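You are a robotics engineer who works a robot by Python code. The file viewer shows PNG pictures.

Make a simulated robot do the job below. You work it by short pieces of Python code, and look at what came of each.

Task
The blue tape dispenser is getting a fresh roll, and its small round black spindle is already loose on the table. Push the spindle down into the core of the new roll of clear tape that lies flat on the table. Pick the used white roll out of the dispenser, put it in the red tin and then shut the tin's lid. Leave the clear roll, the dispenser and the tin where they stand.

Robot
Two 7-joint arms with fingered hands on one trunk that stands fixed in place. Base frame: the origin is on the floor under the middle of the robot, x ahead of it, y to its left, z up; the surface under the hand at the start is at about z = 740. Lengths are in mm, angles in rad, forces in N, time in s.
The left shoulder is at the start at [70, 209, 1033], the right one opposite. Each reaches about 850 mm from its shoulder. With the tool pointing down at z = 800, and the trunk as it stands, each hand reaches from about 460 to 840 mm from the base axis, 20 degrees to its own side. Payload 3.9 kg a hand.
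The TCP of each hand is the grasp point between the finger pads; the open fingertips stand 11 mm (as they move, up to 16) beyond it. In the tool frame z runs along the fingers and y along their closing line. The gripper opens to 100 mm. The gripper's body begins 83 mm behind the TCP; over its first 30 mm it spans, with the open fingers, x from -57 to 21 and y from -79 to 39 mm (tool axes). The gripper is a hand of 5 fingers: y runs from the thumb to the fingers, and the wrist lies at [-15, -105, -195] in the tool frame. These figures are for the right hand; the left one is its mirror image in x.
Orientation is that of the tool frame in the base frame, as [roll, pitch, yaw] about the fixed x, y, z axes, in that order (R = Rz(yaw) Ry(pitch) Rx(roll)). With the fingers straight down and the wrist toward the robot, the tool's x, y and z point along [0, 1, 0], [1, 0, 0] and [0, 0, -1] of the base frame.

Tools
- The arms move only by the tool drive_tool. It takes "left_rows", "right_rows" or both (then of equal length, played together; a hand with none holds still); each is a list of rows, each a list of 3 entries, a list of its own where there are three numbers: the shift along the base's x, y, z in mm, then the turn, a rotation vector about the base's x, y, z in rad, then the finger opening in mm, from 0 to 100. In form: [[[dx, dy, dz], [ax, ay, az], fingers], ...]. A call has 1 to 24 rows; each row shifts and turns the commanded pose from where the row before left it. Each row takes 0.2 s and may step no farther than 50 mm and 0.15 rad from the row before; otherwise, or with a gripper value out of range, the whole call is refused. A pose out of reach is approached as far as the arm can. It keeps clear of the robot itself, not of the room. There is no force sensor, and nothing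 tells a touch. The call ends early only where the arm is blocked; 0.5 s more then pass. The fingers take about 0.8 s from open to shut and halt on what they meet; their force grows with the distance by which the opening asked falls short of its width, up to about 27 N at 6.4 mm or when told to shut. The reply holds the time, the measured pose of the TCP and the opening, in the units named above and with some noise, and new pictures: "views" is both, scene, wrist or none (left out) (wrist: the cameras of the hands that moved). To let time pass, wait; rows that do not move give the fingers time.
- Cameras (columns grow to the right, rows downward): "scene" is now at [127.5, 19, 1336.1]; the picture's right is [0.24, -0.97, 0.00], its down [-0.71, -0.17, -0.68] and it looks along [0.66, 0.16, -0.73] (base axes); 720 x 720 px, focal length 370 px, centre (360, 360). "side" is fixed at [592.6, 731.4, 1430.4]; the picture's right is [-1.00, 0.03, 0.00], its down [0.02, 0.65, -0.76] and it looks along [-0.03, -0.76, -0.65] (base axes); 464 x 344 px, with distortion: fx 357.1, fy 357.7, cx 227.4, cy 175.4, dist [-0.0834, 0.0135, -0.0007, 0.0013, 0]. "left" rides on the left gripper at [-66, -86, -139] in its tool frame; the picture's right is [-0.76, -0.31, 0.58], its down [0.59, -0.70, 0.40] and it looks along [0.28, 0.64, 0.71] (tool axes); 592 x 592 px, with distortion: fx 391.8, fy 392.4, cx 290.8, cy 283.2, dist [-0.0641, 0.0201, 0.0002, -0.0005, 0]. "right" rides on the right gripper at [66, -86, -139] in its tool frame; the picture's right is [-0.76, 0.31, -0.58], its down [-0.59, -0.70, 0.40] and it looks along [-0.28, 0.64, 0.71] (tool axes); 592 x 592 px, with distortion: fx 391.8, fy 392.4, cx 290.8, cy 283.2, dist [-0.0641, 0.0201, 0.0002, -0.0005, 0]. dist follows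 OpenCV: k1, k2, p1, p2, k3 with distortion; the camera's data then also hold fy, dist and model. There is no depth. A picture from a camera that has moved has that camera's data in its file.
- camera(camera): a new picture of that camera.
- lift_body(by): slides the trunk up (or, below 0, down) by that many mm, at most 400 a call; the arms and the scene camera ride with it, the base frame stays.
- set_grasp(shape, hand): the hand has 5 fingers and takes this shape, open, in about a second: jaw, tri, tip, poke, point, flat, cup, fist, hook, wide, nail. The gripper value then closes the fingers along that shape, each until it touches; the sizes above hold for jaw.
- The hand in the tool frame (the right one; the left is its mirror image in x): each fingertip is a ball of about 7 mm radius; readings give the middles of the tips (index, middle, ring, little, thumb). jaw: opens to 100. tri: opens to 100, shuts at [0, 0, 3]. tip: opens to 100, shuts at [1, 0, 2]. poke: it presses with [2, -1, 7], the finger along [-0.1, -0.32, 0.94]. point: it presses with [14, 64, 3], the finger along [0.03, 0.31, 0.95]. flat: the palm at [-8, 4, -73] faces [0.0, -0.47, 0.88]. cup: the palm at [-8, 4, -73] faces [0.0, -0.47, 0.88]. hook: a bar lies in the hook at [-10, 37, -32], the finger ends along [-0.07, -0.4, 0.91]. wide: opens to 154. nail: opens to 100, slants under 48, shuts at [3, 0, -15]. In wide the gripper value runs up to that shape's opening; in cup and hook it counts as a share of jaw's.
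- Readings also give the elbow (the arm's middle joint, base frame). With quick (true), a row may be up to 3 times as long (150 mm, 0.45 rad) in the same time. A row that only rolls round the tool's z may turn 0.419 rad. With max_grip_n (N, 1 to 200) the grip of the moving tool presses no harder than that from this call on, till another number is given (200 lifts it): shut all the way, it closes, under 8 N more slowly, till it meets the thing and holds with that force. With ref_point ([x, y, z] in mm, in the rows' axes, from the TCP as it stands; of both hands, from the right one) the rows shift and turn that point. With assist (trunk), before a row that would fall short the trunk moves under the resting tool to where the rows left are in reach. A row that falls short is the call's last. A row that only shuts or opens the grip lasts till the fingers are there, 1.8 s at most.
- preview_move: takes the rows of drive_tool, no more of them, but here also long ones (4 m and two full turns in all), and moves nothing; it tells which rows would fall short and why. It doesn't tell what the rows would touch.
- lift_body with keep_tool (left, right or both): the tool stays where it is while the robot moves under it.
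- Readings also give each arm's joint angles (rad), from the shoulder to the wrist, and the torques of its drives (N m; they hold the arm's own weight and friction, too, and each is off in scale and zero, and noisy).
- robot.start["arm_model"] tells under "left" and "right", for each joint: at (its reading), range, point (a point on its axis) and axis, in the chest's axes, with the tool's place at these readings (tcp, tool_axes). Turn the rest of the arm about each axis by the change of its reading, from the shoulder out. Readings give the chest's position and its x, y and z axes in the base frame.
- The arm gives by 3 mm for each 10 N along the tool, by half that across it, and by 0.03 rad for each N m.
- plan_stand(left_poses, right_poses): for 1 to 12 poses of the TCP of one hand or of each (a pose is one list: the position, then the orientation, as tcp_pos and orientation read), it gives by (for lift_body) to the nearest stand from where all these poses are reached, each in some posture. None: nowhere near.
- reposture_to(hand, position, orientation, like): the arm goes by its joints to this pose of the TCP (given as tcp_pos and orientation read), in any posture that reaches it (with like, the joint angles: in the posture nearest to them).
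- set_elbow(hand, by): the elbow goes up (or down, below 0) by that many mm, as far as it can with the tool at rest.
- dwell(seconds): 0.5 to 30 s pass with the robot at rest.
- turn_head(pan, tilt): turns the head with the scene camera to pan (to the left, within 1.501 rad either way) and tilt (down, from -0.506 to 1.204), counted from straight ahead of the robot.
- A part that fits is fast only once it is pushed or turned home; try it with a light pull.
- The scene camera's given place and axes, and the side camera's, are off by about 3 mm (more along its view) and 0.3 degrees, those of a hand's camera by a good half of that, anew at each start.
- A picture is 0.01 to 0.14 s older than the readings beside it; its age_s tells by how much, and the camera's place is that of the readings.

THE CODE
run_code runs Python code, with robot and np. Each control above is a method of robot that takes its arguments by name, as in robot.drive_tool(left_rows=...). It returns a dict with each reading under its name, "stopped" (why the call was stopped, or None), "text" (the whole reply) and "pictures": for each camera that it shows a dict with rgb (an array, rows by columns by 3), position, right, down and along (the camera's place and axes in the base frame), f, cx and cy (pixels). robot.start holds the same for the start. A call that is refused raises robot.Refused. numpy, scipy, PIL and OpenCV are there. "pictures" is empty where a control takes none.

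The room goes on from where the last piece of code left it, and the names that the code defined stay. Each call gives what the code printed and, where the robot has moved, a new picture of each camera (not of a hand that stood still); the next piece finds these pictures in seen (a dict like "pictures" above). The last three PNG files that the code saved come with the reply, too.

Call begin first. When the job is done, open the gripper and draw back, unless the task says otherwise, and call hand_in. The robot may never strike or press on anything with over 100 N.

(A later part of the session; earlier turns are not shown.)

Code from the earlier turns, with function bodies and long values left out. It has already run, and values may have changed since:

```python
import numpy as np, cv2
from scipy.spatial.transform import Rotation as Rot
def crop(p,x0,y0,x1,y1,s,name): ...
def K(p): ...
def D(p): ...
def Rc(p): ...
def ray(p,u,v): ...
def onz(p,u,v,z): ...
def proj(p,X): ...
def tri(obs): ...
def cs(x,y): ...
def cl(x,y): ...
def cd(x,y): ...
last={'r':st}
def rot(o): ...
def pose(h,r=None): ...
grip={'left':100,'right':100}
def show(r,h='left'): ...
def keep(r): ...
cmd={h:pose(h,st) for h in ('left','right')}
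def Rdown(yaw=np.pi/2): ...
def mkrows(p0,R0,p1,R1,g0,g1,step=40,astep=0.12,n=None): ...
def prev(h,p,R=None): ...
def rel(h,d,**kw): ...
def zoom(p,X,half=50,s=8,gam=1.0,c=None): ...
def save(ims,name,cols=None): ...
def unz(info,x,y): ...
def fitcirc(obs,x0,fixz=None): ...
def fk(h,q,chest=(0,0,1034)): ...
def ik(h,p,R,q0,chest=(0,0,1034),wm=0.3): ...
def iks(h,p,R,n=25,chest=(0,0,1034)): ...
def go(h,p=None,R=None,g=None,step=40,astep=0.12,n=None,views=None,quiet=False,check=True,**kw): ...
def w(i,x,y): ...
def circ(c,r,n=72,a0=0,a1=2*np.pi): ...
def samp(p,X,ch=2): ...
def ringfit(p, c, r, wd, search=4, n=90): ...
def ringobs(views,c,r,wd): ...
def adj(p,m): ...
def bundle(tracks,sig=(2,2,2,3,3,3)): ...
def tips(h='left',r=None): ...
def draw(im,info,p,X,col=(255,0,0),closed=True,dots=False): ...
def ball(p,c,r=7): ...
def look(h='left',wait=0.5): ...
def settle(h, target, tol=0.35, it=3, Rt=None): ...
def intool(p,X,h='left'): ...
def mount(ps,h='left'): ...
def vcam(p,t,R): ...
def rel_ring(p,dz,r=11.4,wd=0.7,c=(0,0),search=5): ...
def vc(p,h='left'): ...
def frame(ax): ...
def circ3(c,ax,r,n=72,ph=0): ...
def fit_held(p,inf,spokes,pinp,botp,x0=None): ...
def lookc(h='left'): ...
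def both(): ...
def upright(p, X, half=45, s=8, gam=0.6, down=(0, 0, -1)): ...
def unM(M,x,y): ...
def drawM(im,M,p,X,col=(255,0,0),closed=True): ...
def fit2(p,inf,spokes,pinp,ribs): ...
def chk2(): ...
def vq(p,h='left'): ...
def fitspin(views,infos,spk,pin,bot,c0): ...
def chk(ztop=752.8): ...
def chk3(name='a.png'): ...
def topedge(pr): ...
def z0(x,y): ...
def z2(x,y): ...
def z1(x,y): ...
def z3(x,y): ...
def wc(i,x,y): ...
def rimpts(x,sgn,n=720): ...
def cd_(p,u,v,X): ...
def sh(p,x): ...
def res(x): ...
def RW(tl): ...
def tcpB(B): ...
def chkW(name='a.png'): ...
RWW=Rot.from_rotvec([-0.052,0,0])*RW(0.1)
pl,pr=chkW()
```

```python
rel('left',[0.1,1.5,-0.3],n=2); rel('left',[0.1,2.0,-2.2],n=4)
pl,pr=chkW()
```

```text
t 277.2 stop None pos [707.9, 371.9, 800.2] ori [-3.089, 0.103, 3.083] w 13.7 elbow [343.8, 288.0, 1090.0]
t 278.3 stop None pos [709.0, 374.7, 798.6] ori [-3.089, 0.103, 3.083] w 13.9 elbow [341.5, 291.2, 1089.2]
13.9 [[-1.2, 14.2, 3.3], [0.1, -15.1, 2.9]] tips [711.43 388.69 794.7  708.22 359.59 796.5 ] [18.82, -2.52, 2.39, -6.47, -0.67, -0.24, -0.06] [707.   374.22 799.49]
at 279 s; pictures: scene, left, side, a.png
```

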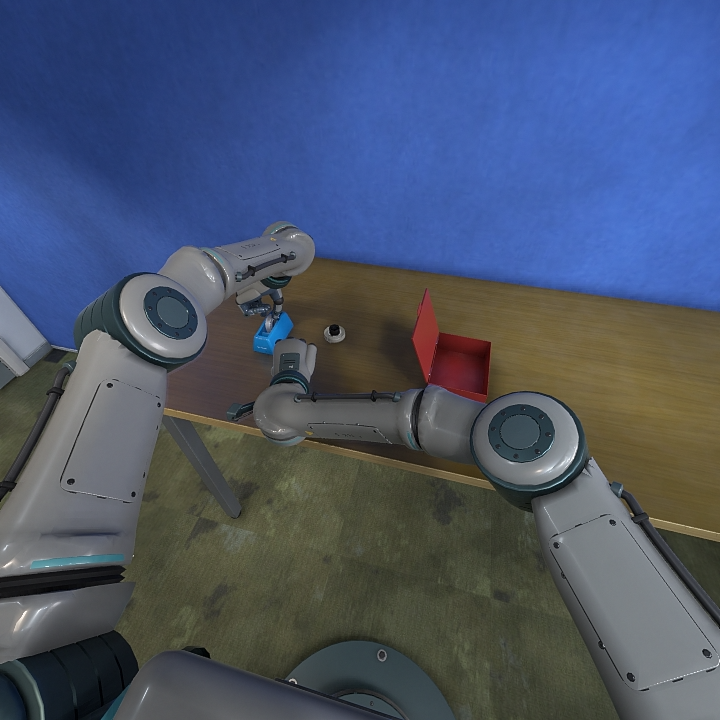

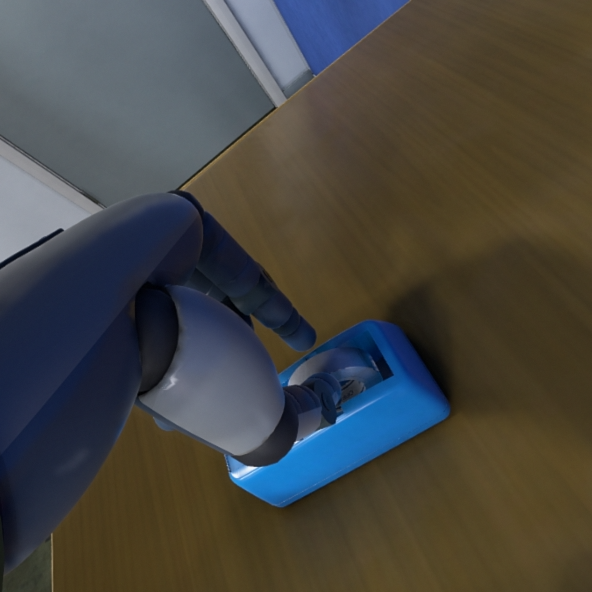

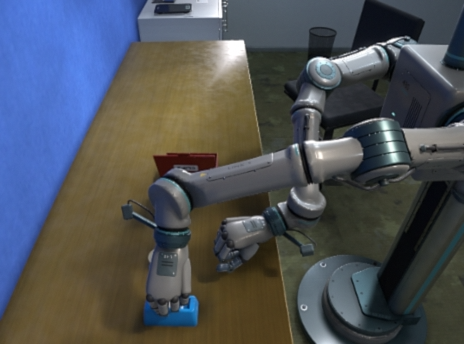

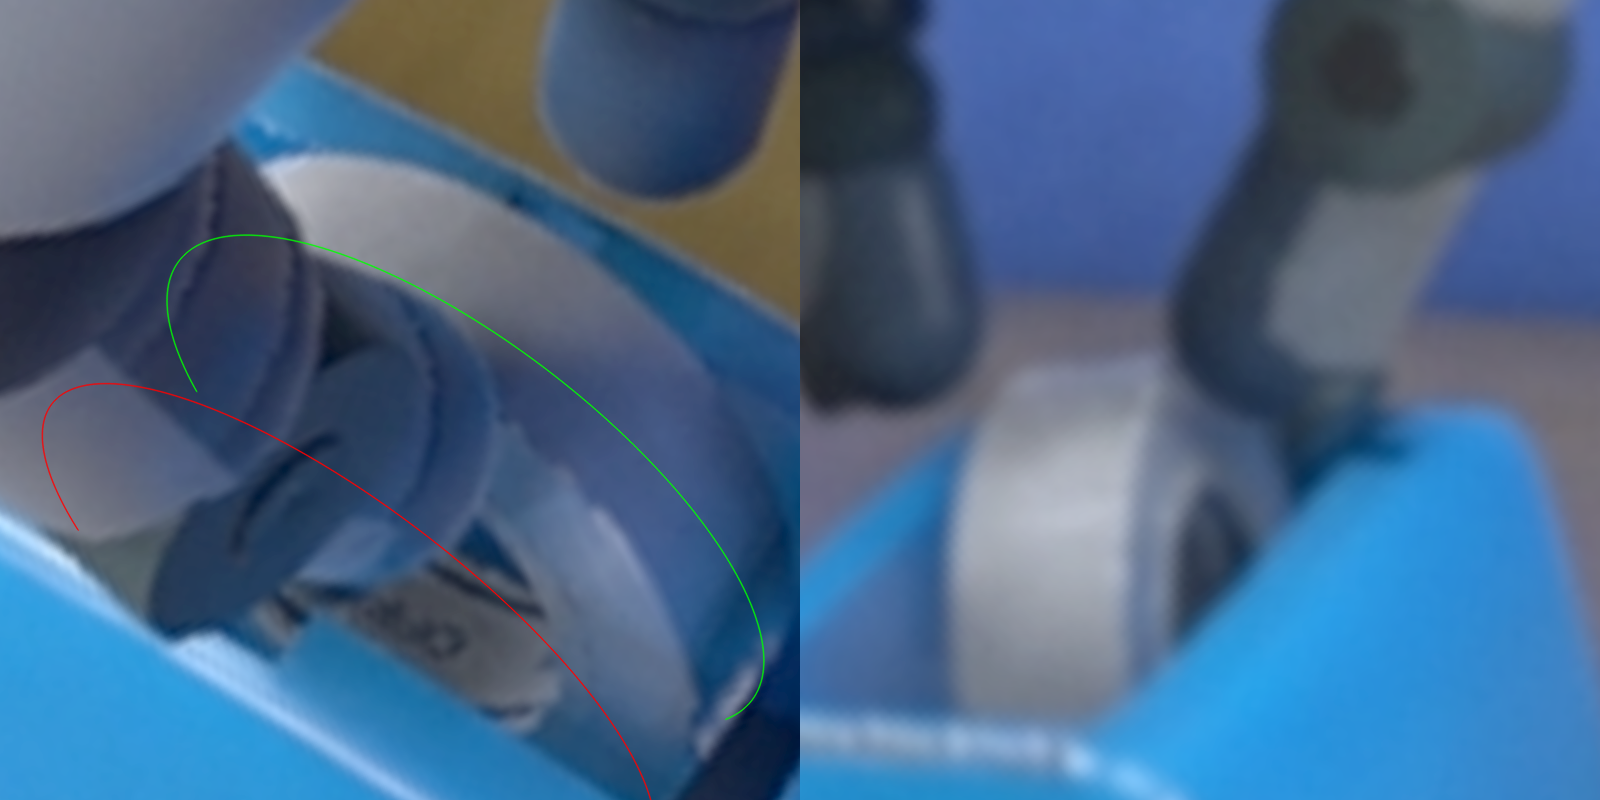

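```python
piv=np.array([707.5,364,795.]); Q=Rot.from_rotvec([-0.04,0,0])
go('left',piv+Q.apply(cmd['left'][0]-piv)+[0,0,-0.3],Q*cmd['left'][1],n=3)
chkW('a.png')
rel('left',[-0.1,-1.4,0],g=0,n=1,max_grip_n=3); keep(robot.dwell(seconds=1))
pl,pr=chkW('b.png')
```

```text
t 279.6 stop None pos [708.4, 374.7, 797.2] ori [-3.049, 0.104, 3.085] w 14.0 elbow [341.4, 296.4, 1086.1]
14.0 [[-1.2, 14.2, 3.3], [0.1, -15.1, 2.9]] tips [710.74 388.52 792.86 707.51 359.52 795.79] [18.81, -2.31, 2.41, -6.44, -0.68, -0.22, -0.08] [707.   374.39 798.78]
t 280.8 stop None pos [708.3, 374.8, 798.4] ori [-3.05, 0.104, 3.086] w 20.7 elbow [342.2, 293.4, 1087.0]
1.6 [[-2.4, 6.0, 0.5], [0.3, -10.8, 2.1]] tips [712.42 378.38 797.81 708.81 361.68 797.47] [17.91, -1.05, 1.8, -6.47, -0.79, -0.37, -0.1] [706.9  372.99 798.78]
at 282 s; pictures: scene, left, side, a.png, b.png
```

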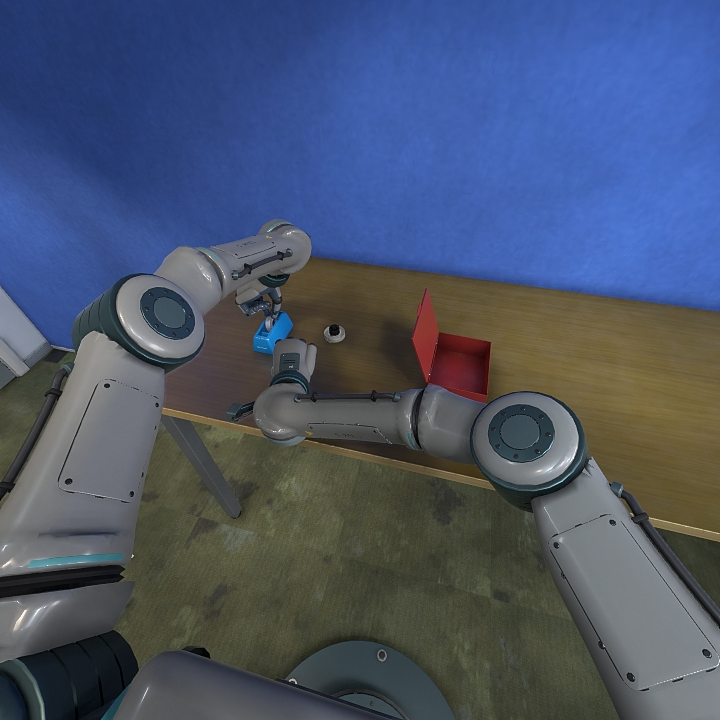

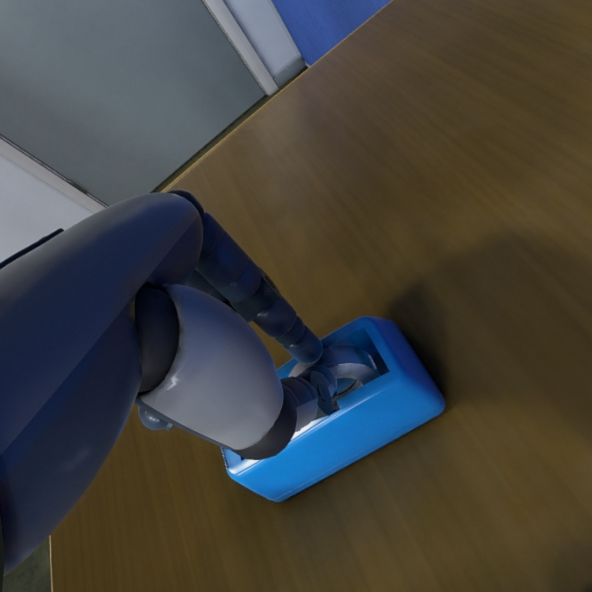

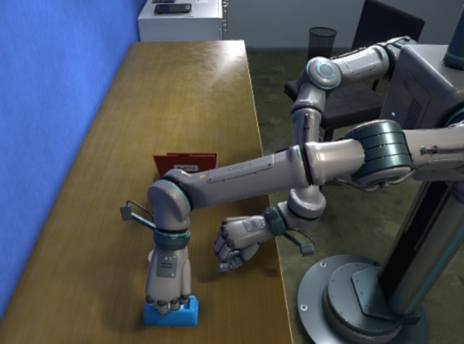

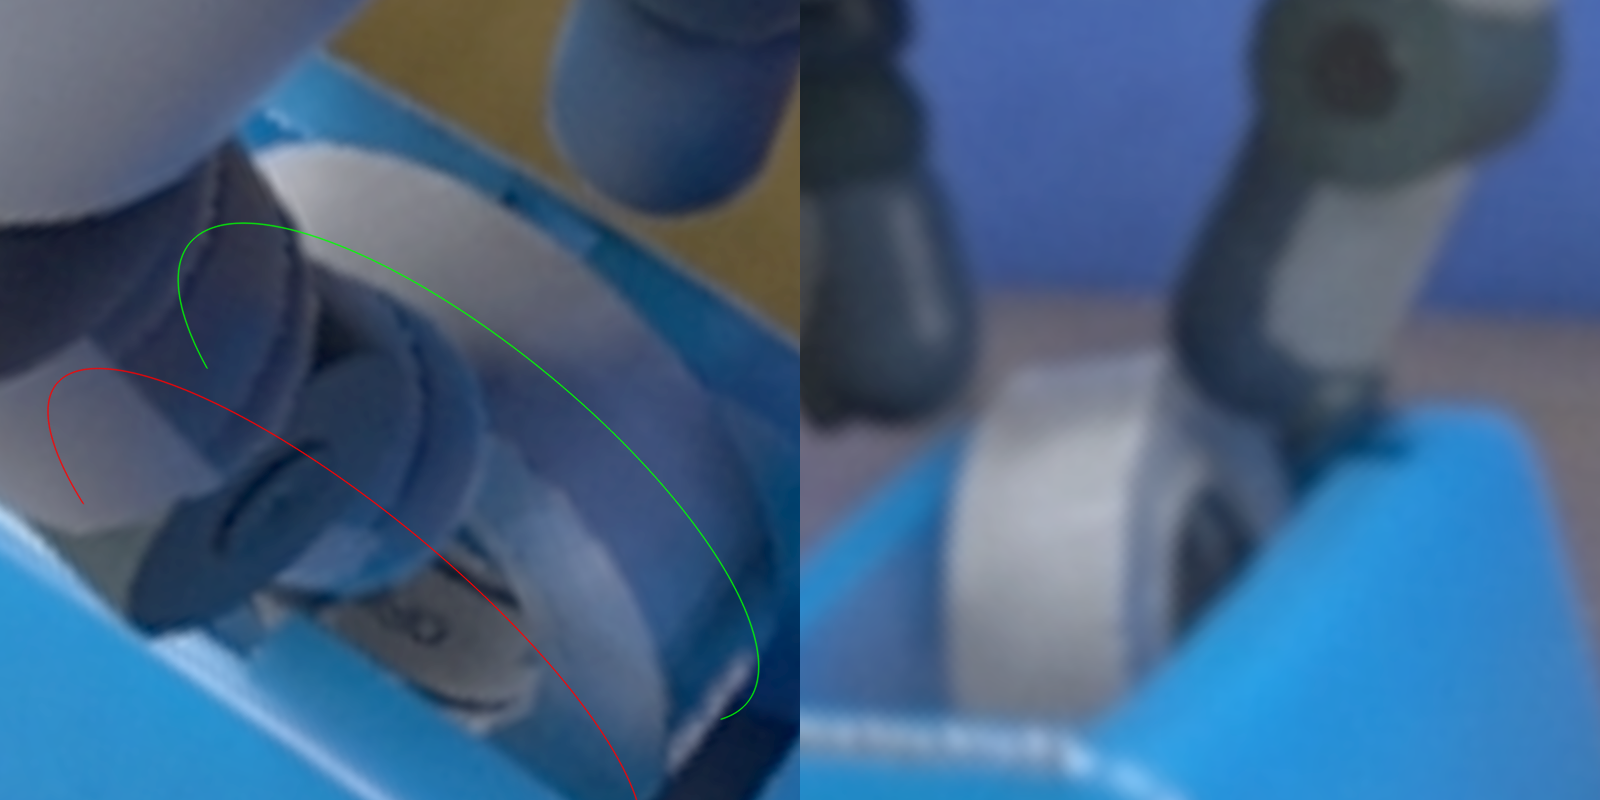

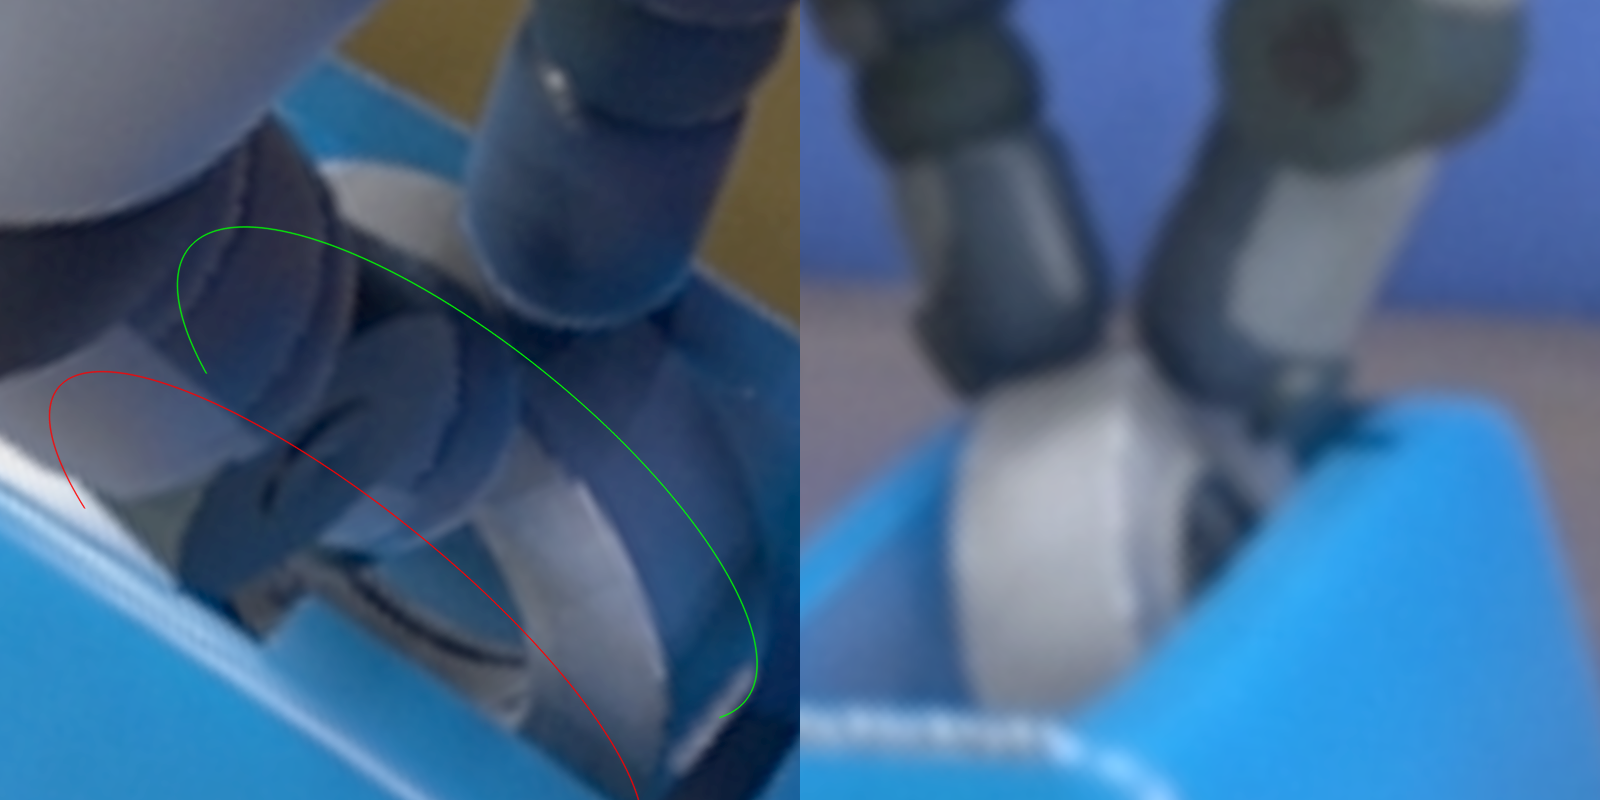

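```python
go('left',g=8,n=1); keep(robot.dwell(seconds=0.5)); rel('left',[0,-1,12],n=6); rel('left',[0,-6,25],step=10)
go('left',[706,362,850],RW(0.1))
r=keep(robot.set_grasp(shape='nail',hand='left')); grip['left']=100
pl,pr=chkW('a.png')
print('hump',tri([z0(95,548),z2(58,935),wc(0,413,548)]))
```

```text
t 283.2 stop None pos [709.5, 374.1, 798.4] ori [-3.05, 0.104, 3.086] w 8.7 elbow [342.2, 293.4, 1087.0]
t 285.2 stop None pos [706.7, 371.1, 809.8] ori [-3.05, 0.104, 3.086] w 6.9 elbow [338.6, 296.3, 1088.8]
t 286.3 stop None pos [708.2, 366.1, 834.6] ori [-3.05, 0.104, 3.086] w 6.9 elbow [337.8, 294.5, 1107.1]
t 287.1 stop None pos [708.0, 362.1, 848.6] ori [-3.14, 0.102, 3.079] w 6.9 elbow [339.8, 286.3, 1116.3]
99.0 [[0.4, 54.9, -0.1], [-1.2, -57.8, 3.2]] tips [710.64 416.72 848.67 705.49 304.11 845.73] [18.63, -2.79, 2.78, -6.42, -0.72, -0.26, -0.06] [706. 362. 850.]
hump (array([673.7, 378.2, 776.2]), [0.4, 0.6, 1.0])
at 288 s; pictures: scene, left, side, a.png
```

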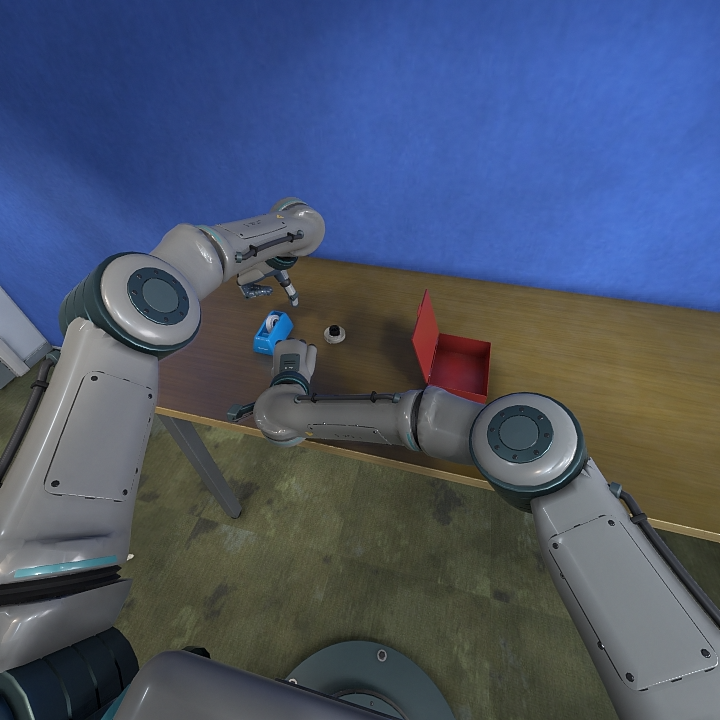

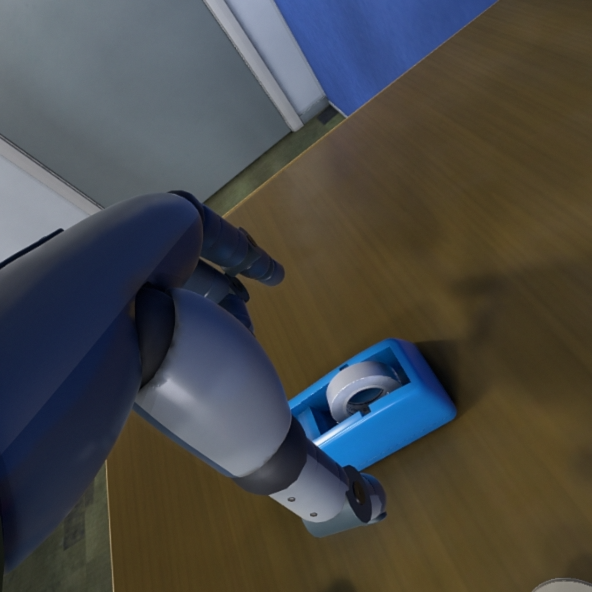

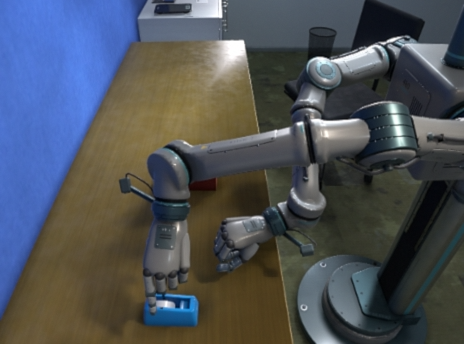

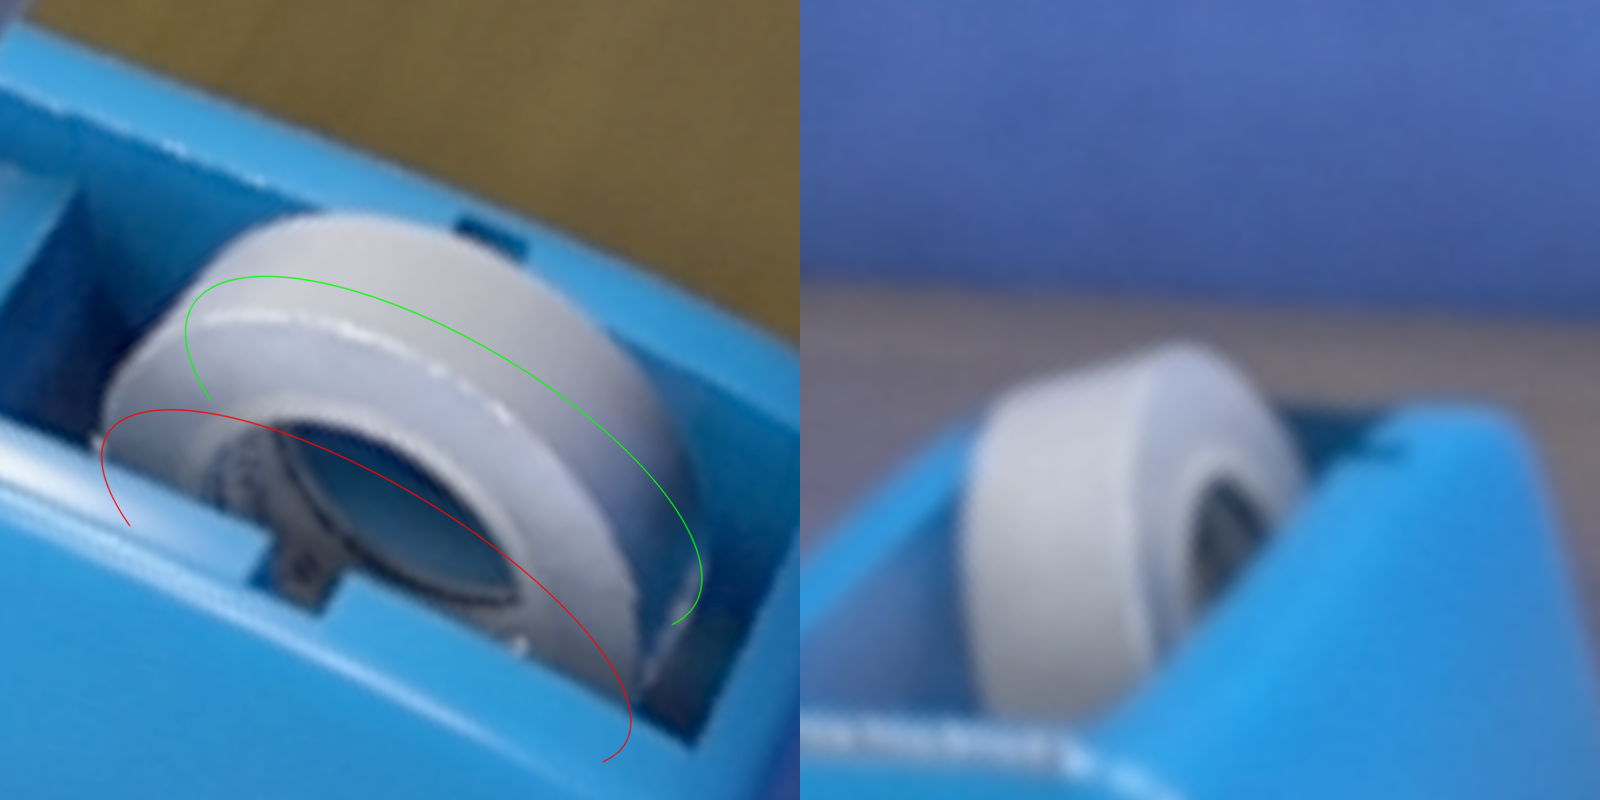

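```python
go('left',g=46,n=1); keep(robot.dwell(seconds=0.8)); go('left',g=32,n=1); keep(robot.dwell(seconds=0.8))
bt=np.array([-2.5,0,-14.5]); RWW=Rot.from_rotvec([-0.03,0,0])*RW(0.1)
go('left',tcpB([707.3,361,812]),RWW,step=10)
go('left',tcpB([707.3,361,801]),step=3)
def chkW(name='a.png',c=(707.5,362,792)):
    pl,pr=both(); q=vq(pl)
    a,M=upright(q,c,50,8,0.7); b,M2=upright(pr,c,40,10,0.8)
    print(last['r']['left_width'],last['r']['left_fingertips'][::4],'tips',tips()[[0,4]].ravel(),last['r']['left_joint torques'],cmd['left'][0])
    save([a,b],name); return pl,pr
pl,pr=chkW()
```

```text
t 290.0 stop None pos [707.7, 361.8, 848.7] ori [-3.14, 0.102, 3.079] w 45.1 elbow [334.4, 284.7, 1118.0]
t 291.9 stop None pos [707.7, 361.8, 848.7] ori [-3.14, 0.102, 3.079] w 32.0 elbow [334.4, 284.7, 1118.0]
t 294.2 stop None pos [706.9, 360.1, 795.5] ori [-3.116, 0.107, 3.08] w 32.1 elbow [343.3, 282.1, 1094.5]
t 295.3 stop None pos [706.9, 360.6, 783.8] ori [-3.113, 0.099, 3.082] w 32.1 elbow [342.1, 286.0, 1082.1]
32.1 [[-1.6, 24.3, -12.8], [-1.8, -24.3, -14.8]] tips [708.66 385.29 796.1  705.64 336.86 799.49] [18.92, -1.99, 2.55, -6.27, -0.65, -0.26, -0.08] [706.26 360.62 786.33]
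at 296 s; pictures: scene, left, side, a.png
```

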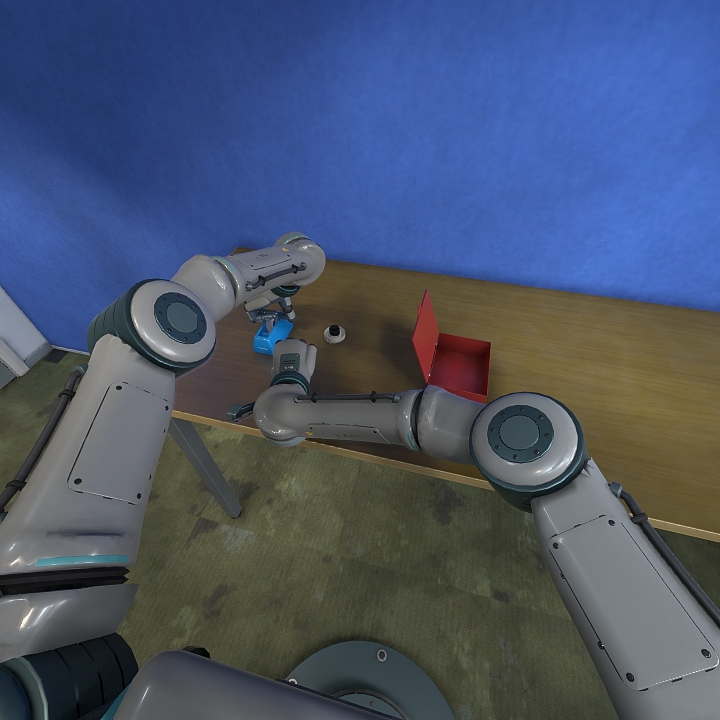

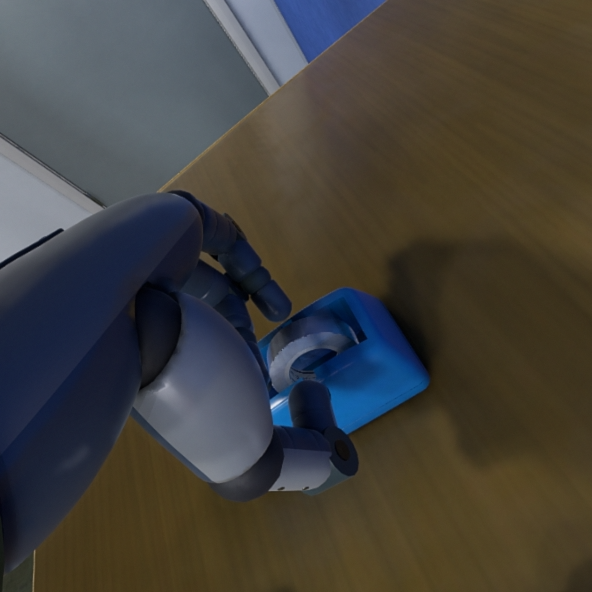

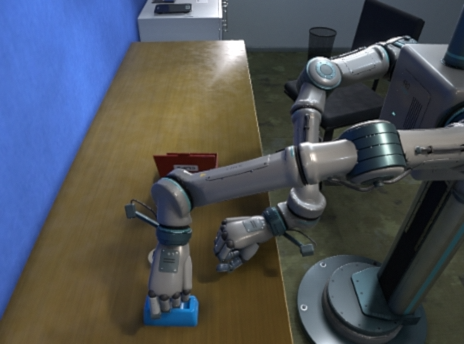

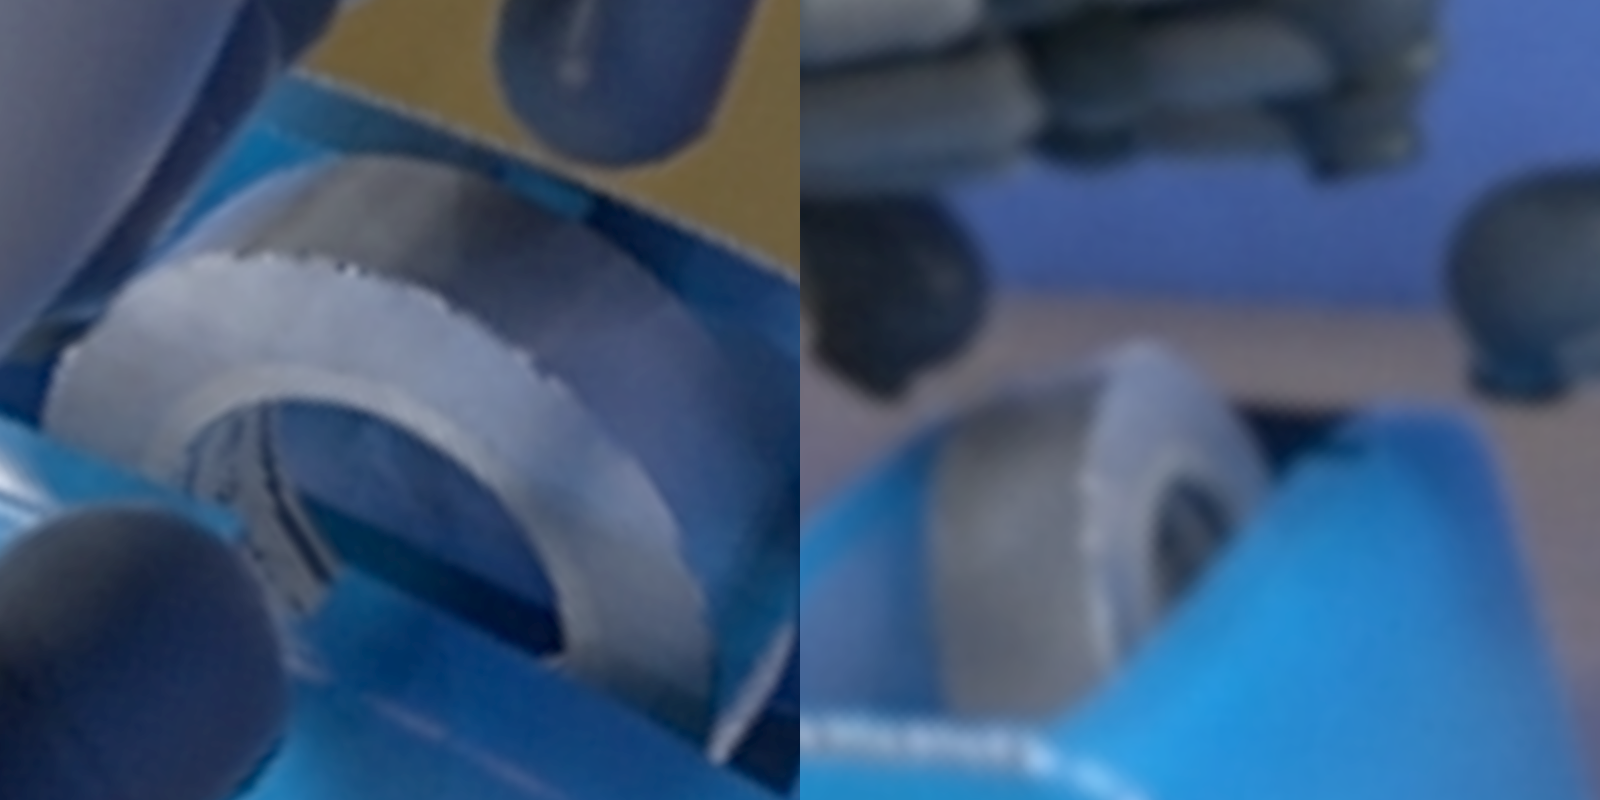

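```python
rel('left',[0,0,-0.6],n=1); rel('left',[-0.6,-10,0],n=8)
pl,pr=chkW()
```

```text
t 296.3 stop None pos [707.5, 361.0, 783.4] ori [-3.113, 0.099, 3.082] w 32.1 elbow [345.0, 287.2, 1082.1]
t 298.4 stop None pos [705.5, 350.5, 785.2] ori [-3.113, 0.099, 3.082] w 33.5 elbow [347.6, 280.5, 1084.1]
32.6 [[-2.2, 24.9, -14.4], [-1.8, -24.3, -14.8]] tips [709.46 376.69 798.86 705.92 327.65 800.57] [18.43, -2.07, 2.71, -5.79, -0.47, -0.2, -0.09] [705.66 350.62 785.73]
at 299 s; pictures: scene, left, side, a.png
```

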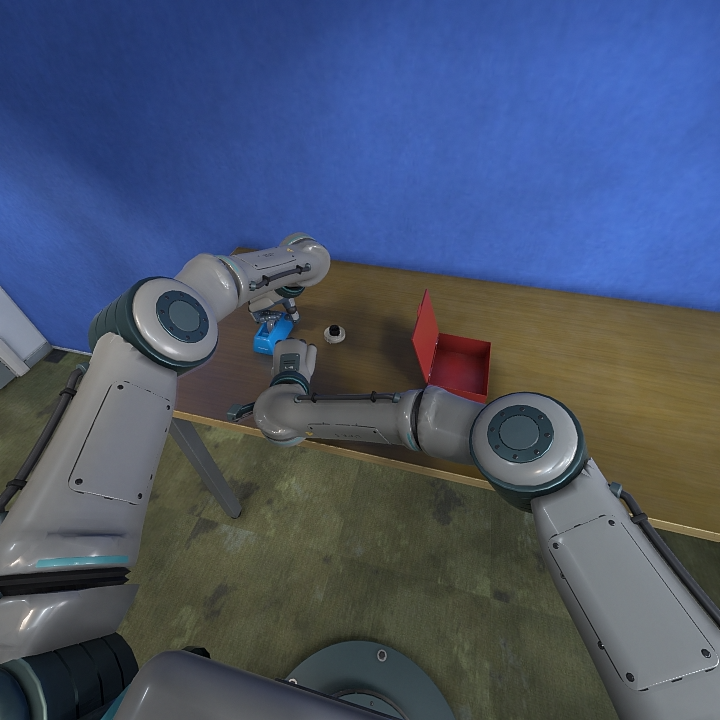

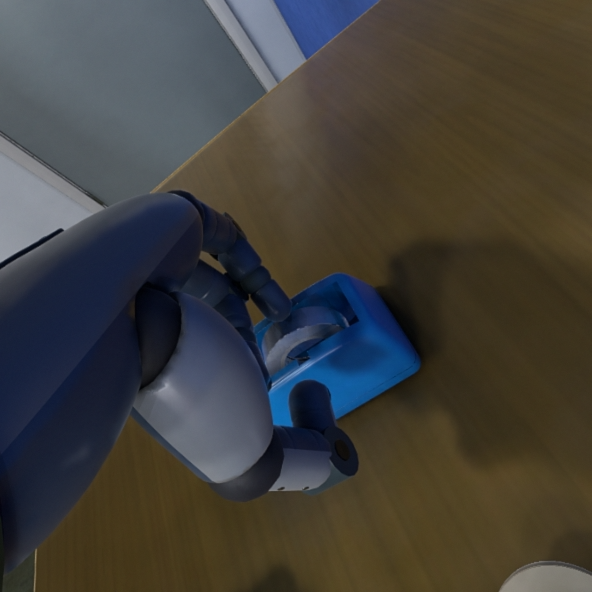

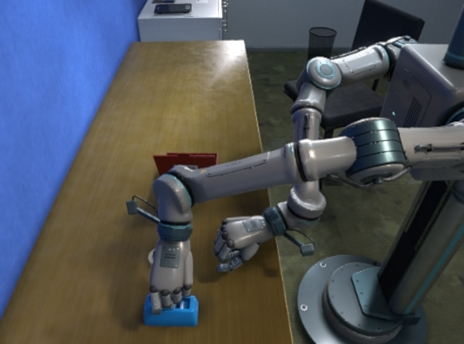

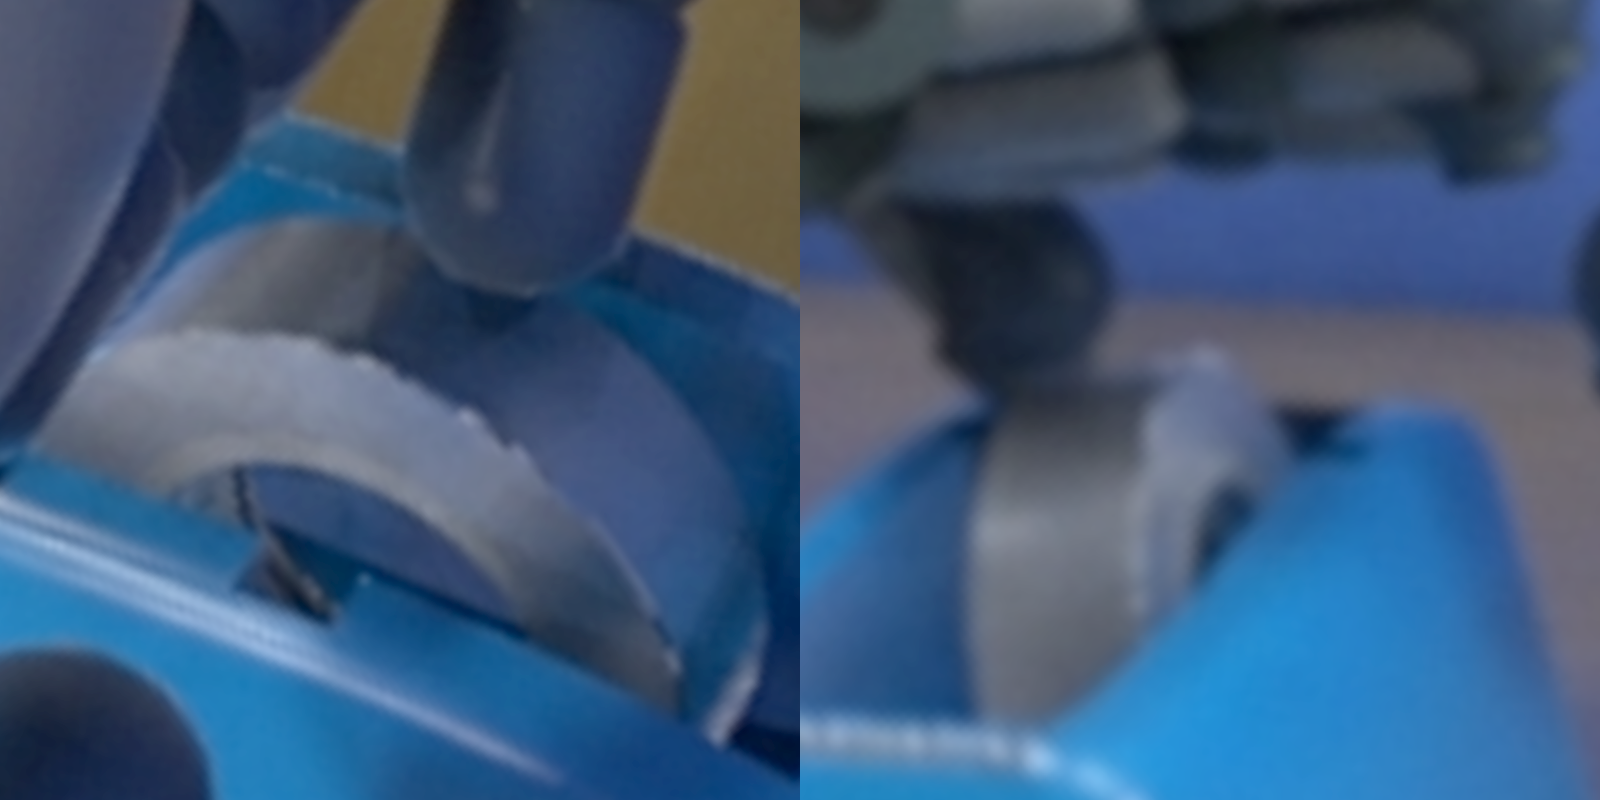

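```python
rel('left',[-0.2,-3,0.7],n=3); rel('left',[0,0,5],n=4)
pl,pr=chkW()
```

```text
t 299.8 stop None pos [706.0, 348.6, 785.0] ori [-3.113, 0.099, 3.082] w 33.0 elbow [346.5, 279.2, 1088.0]
t 300.8 stop None pos [706.4, 346.9, 788.0] ori [-3.113, 0.099, 3.082] w 32.4 elbow [344.3, 282.1, 1087.1]
32.4 [[-2.0, 23.9, -13.4], [-1.8, -24.3, -14.8]] tips [708.48 371.09 800.65 705.14 323.06 803.39] [18.65, -2.24, 2.56, -6.41, -0.67, -0.25, -0.08] [705.46 347.62 791.43]
at 301 s; pictures: scene, left, side, a.png
```

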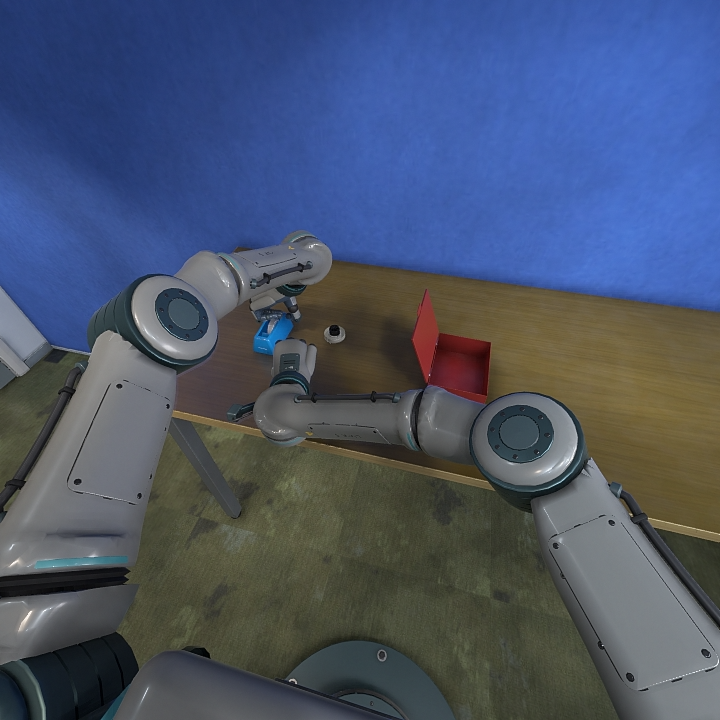

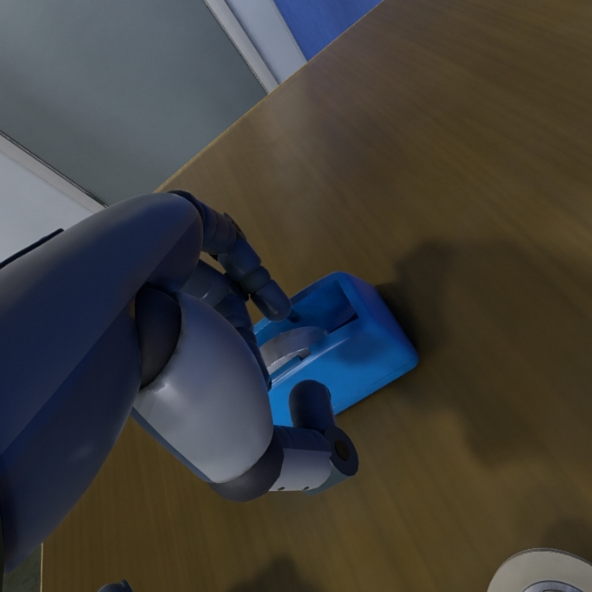

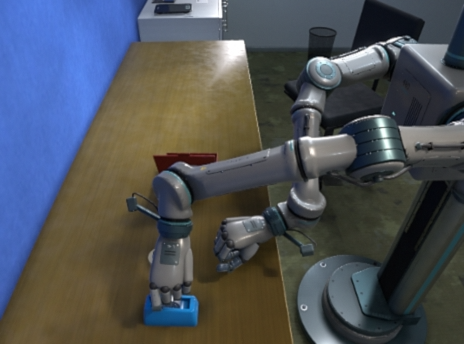

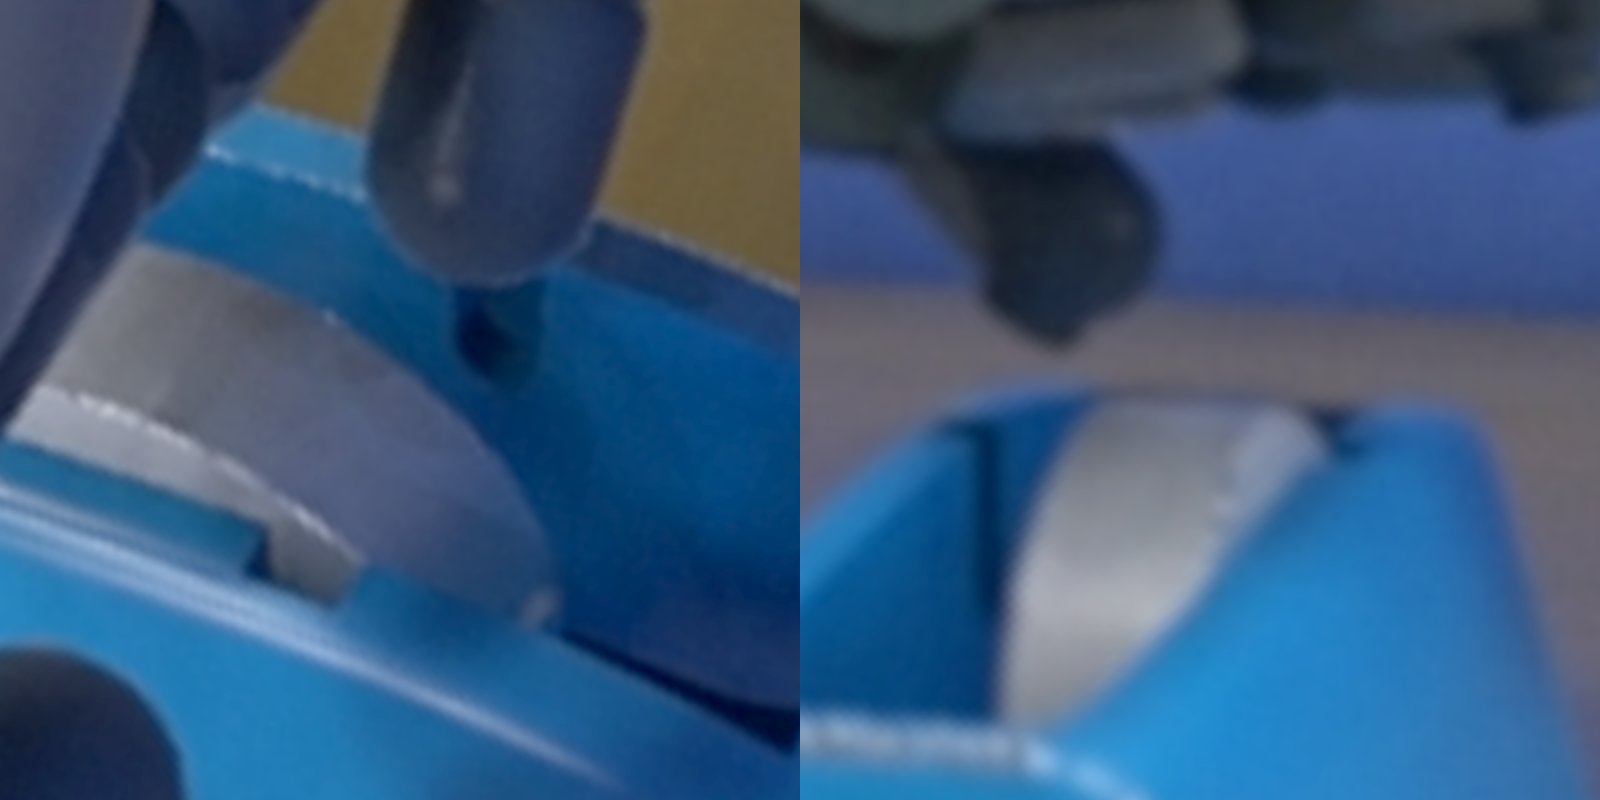

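```python
rel('left',[0,0,25],step=10)
go('left',[690,385,840],g=100); Y=[lookc()]
go('left',[660,400,830]); Y.append(lookc())
go('left',[690,400,835],Rdown(np.pi/2+0.2),astep=0.1); Y.append(lookc())
go('left',[700,428,835],Rdown(np.pi/2)); Y.append(lookc())
pr=robot.camera(camera='right')['pictures']['right']; PR2=pr
Yq=[vq(p) for p in Y]
ZY=[upright(q,[697,363,780],75,4,0.8) for q in Yq]+[upright(pr,[697,363,780],50,6,0.8)]
save([z[0] for z in ZY],'a.png',3)
```

```text
t 302.3 stop None pos [706.2, 347.4, 813.5] ori [-3.113, 0.099, 3.082] w 32.4 elbow [340.7, 279.0, 1102.6]
t 303.2 stop None pos [691.2, 386.0, 839.0] ori [-3.11, 0.099, 3.08] w 83.0 elbow [325.0, 314.9, 1124.3]
t 304.4 stop None pos [661.3, 399.9, 827.6] ori [-3.111, 0.102, 3.082] w 100.2 elbow [306.8, 335.8, 1145.5]
t 308.2 stop None pos [689.4, 400.9, 832.8] ori [-3.141, 0.0, 1.765] w 100.2 elbow [255.0, 418.1, 1108.1]
t 309.6 stop None pos [698.2, 429.5, 833.6] ori [-3.14, 0.001, 1.566] w 100.2 elbow [260.1, 419.1, 1082.2]
at 310 s; pictures: scene, left, side, a.png
```

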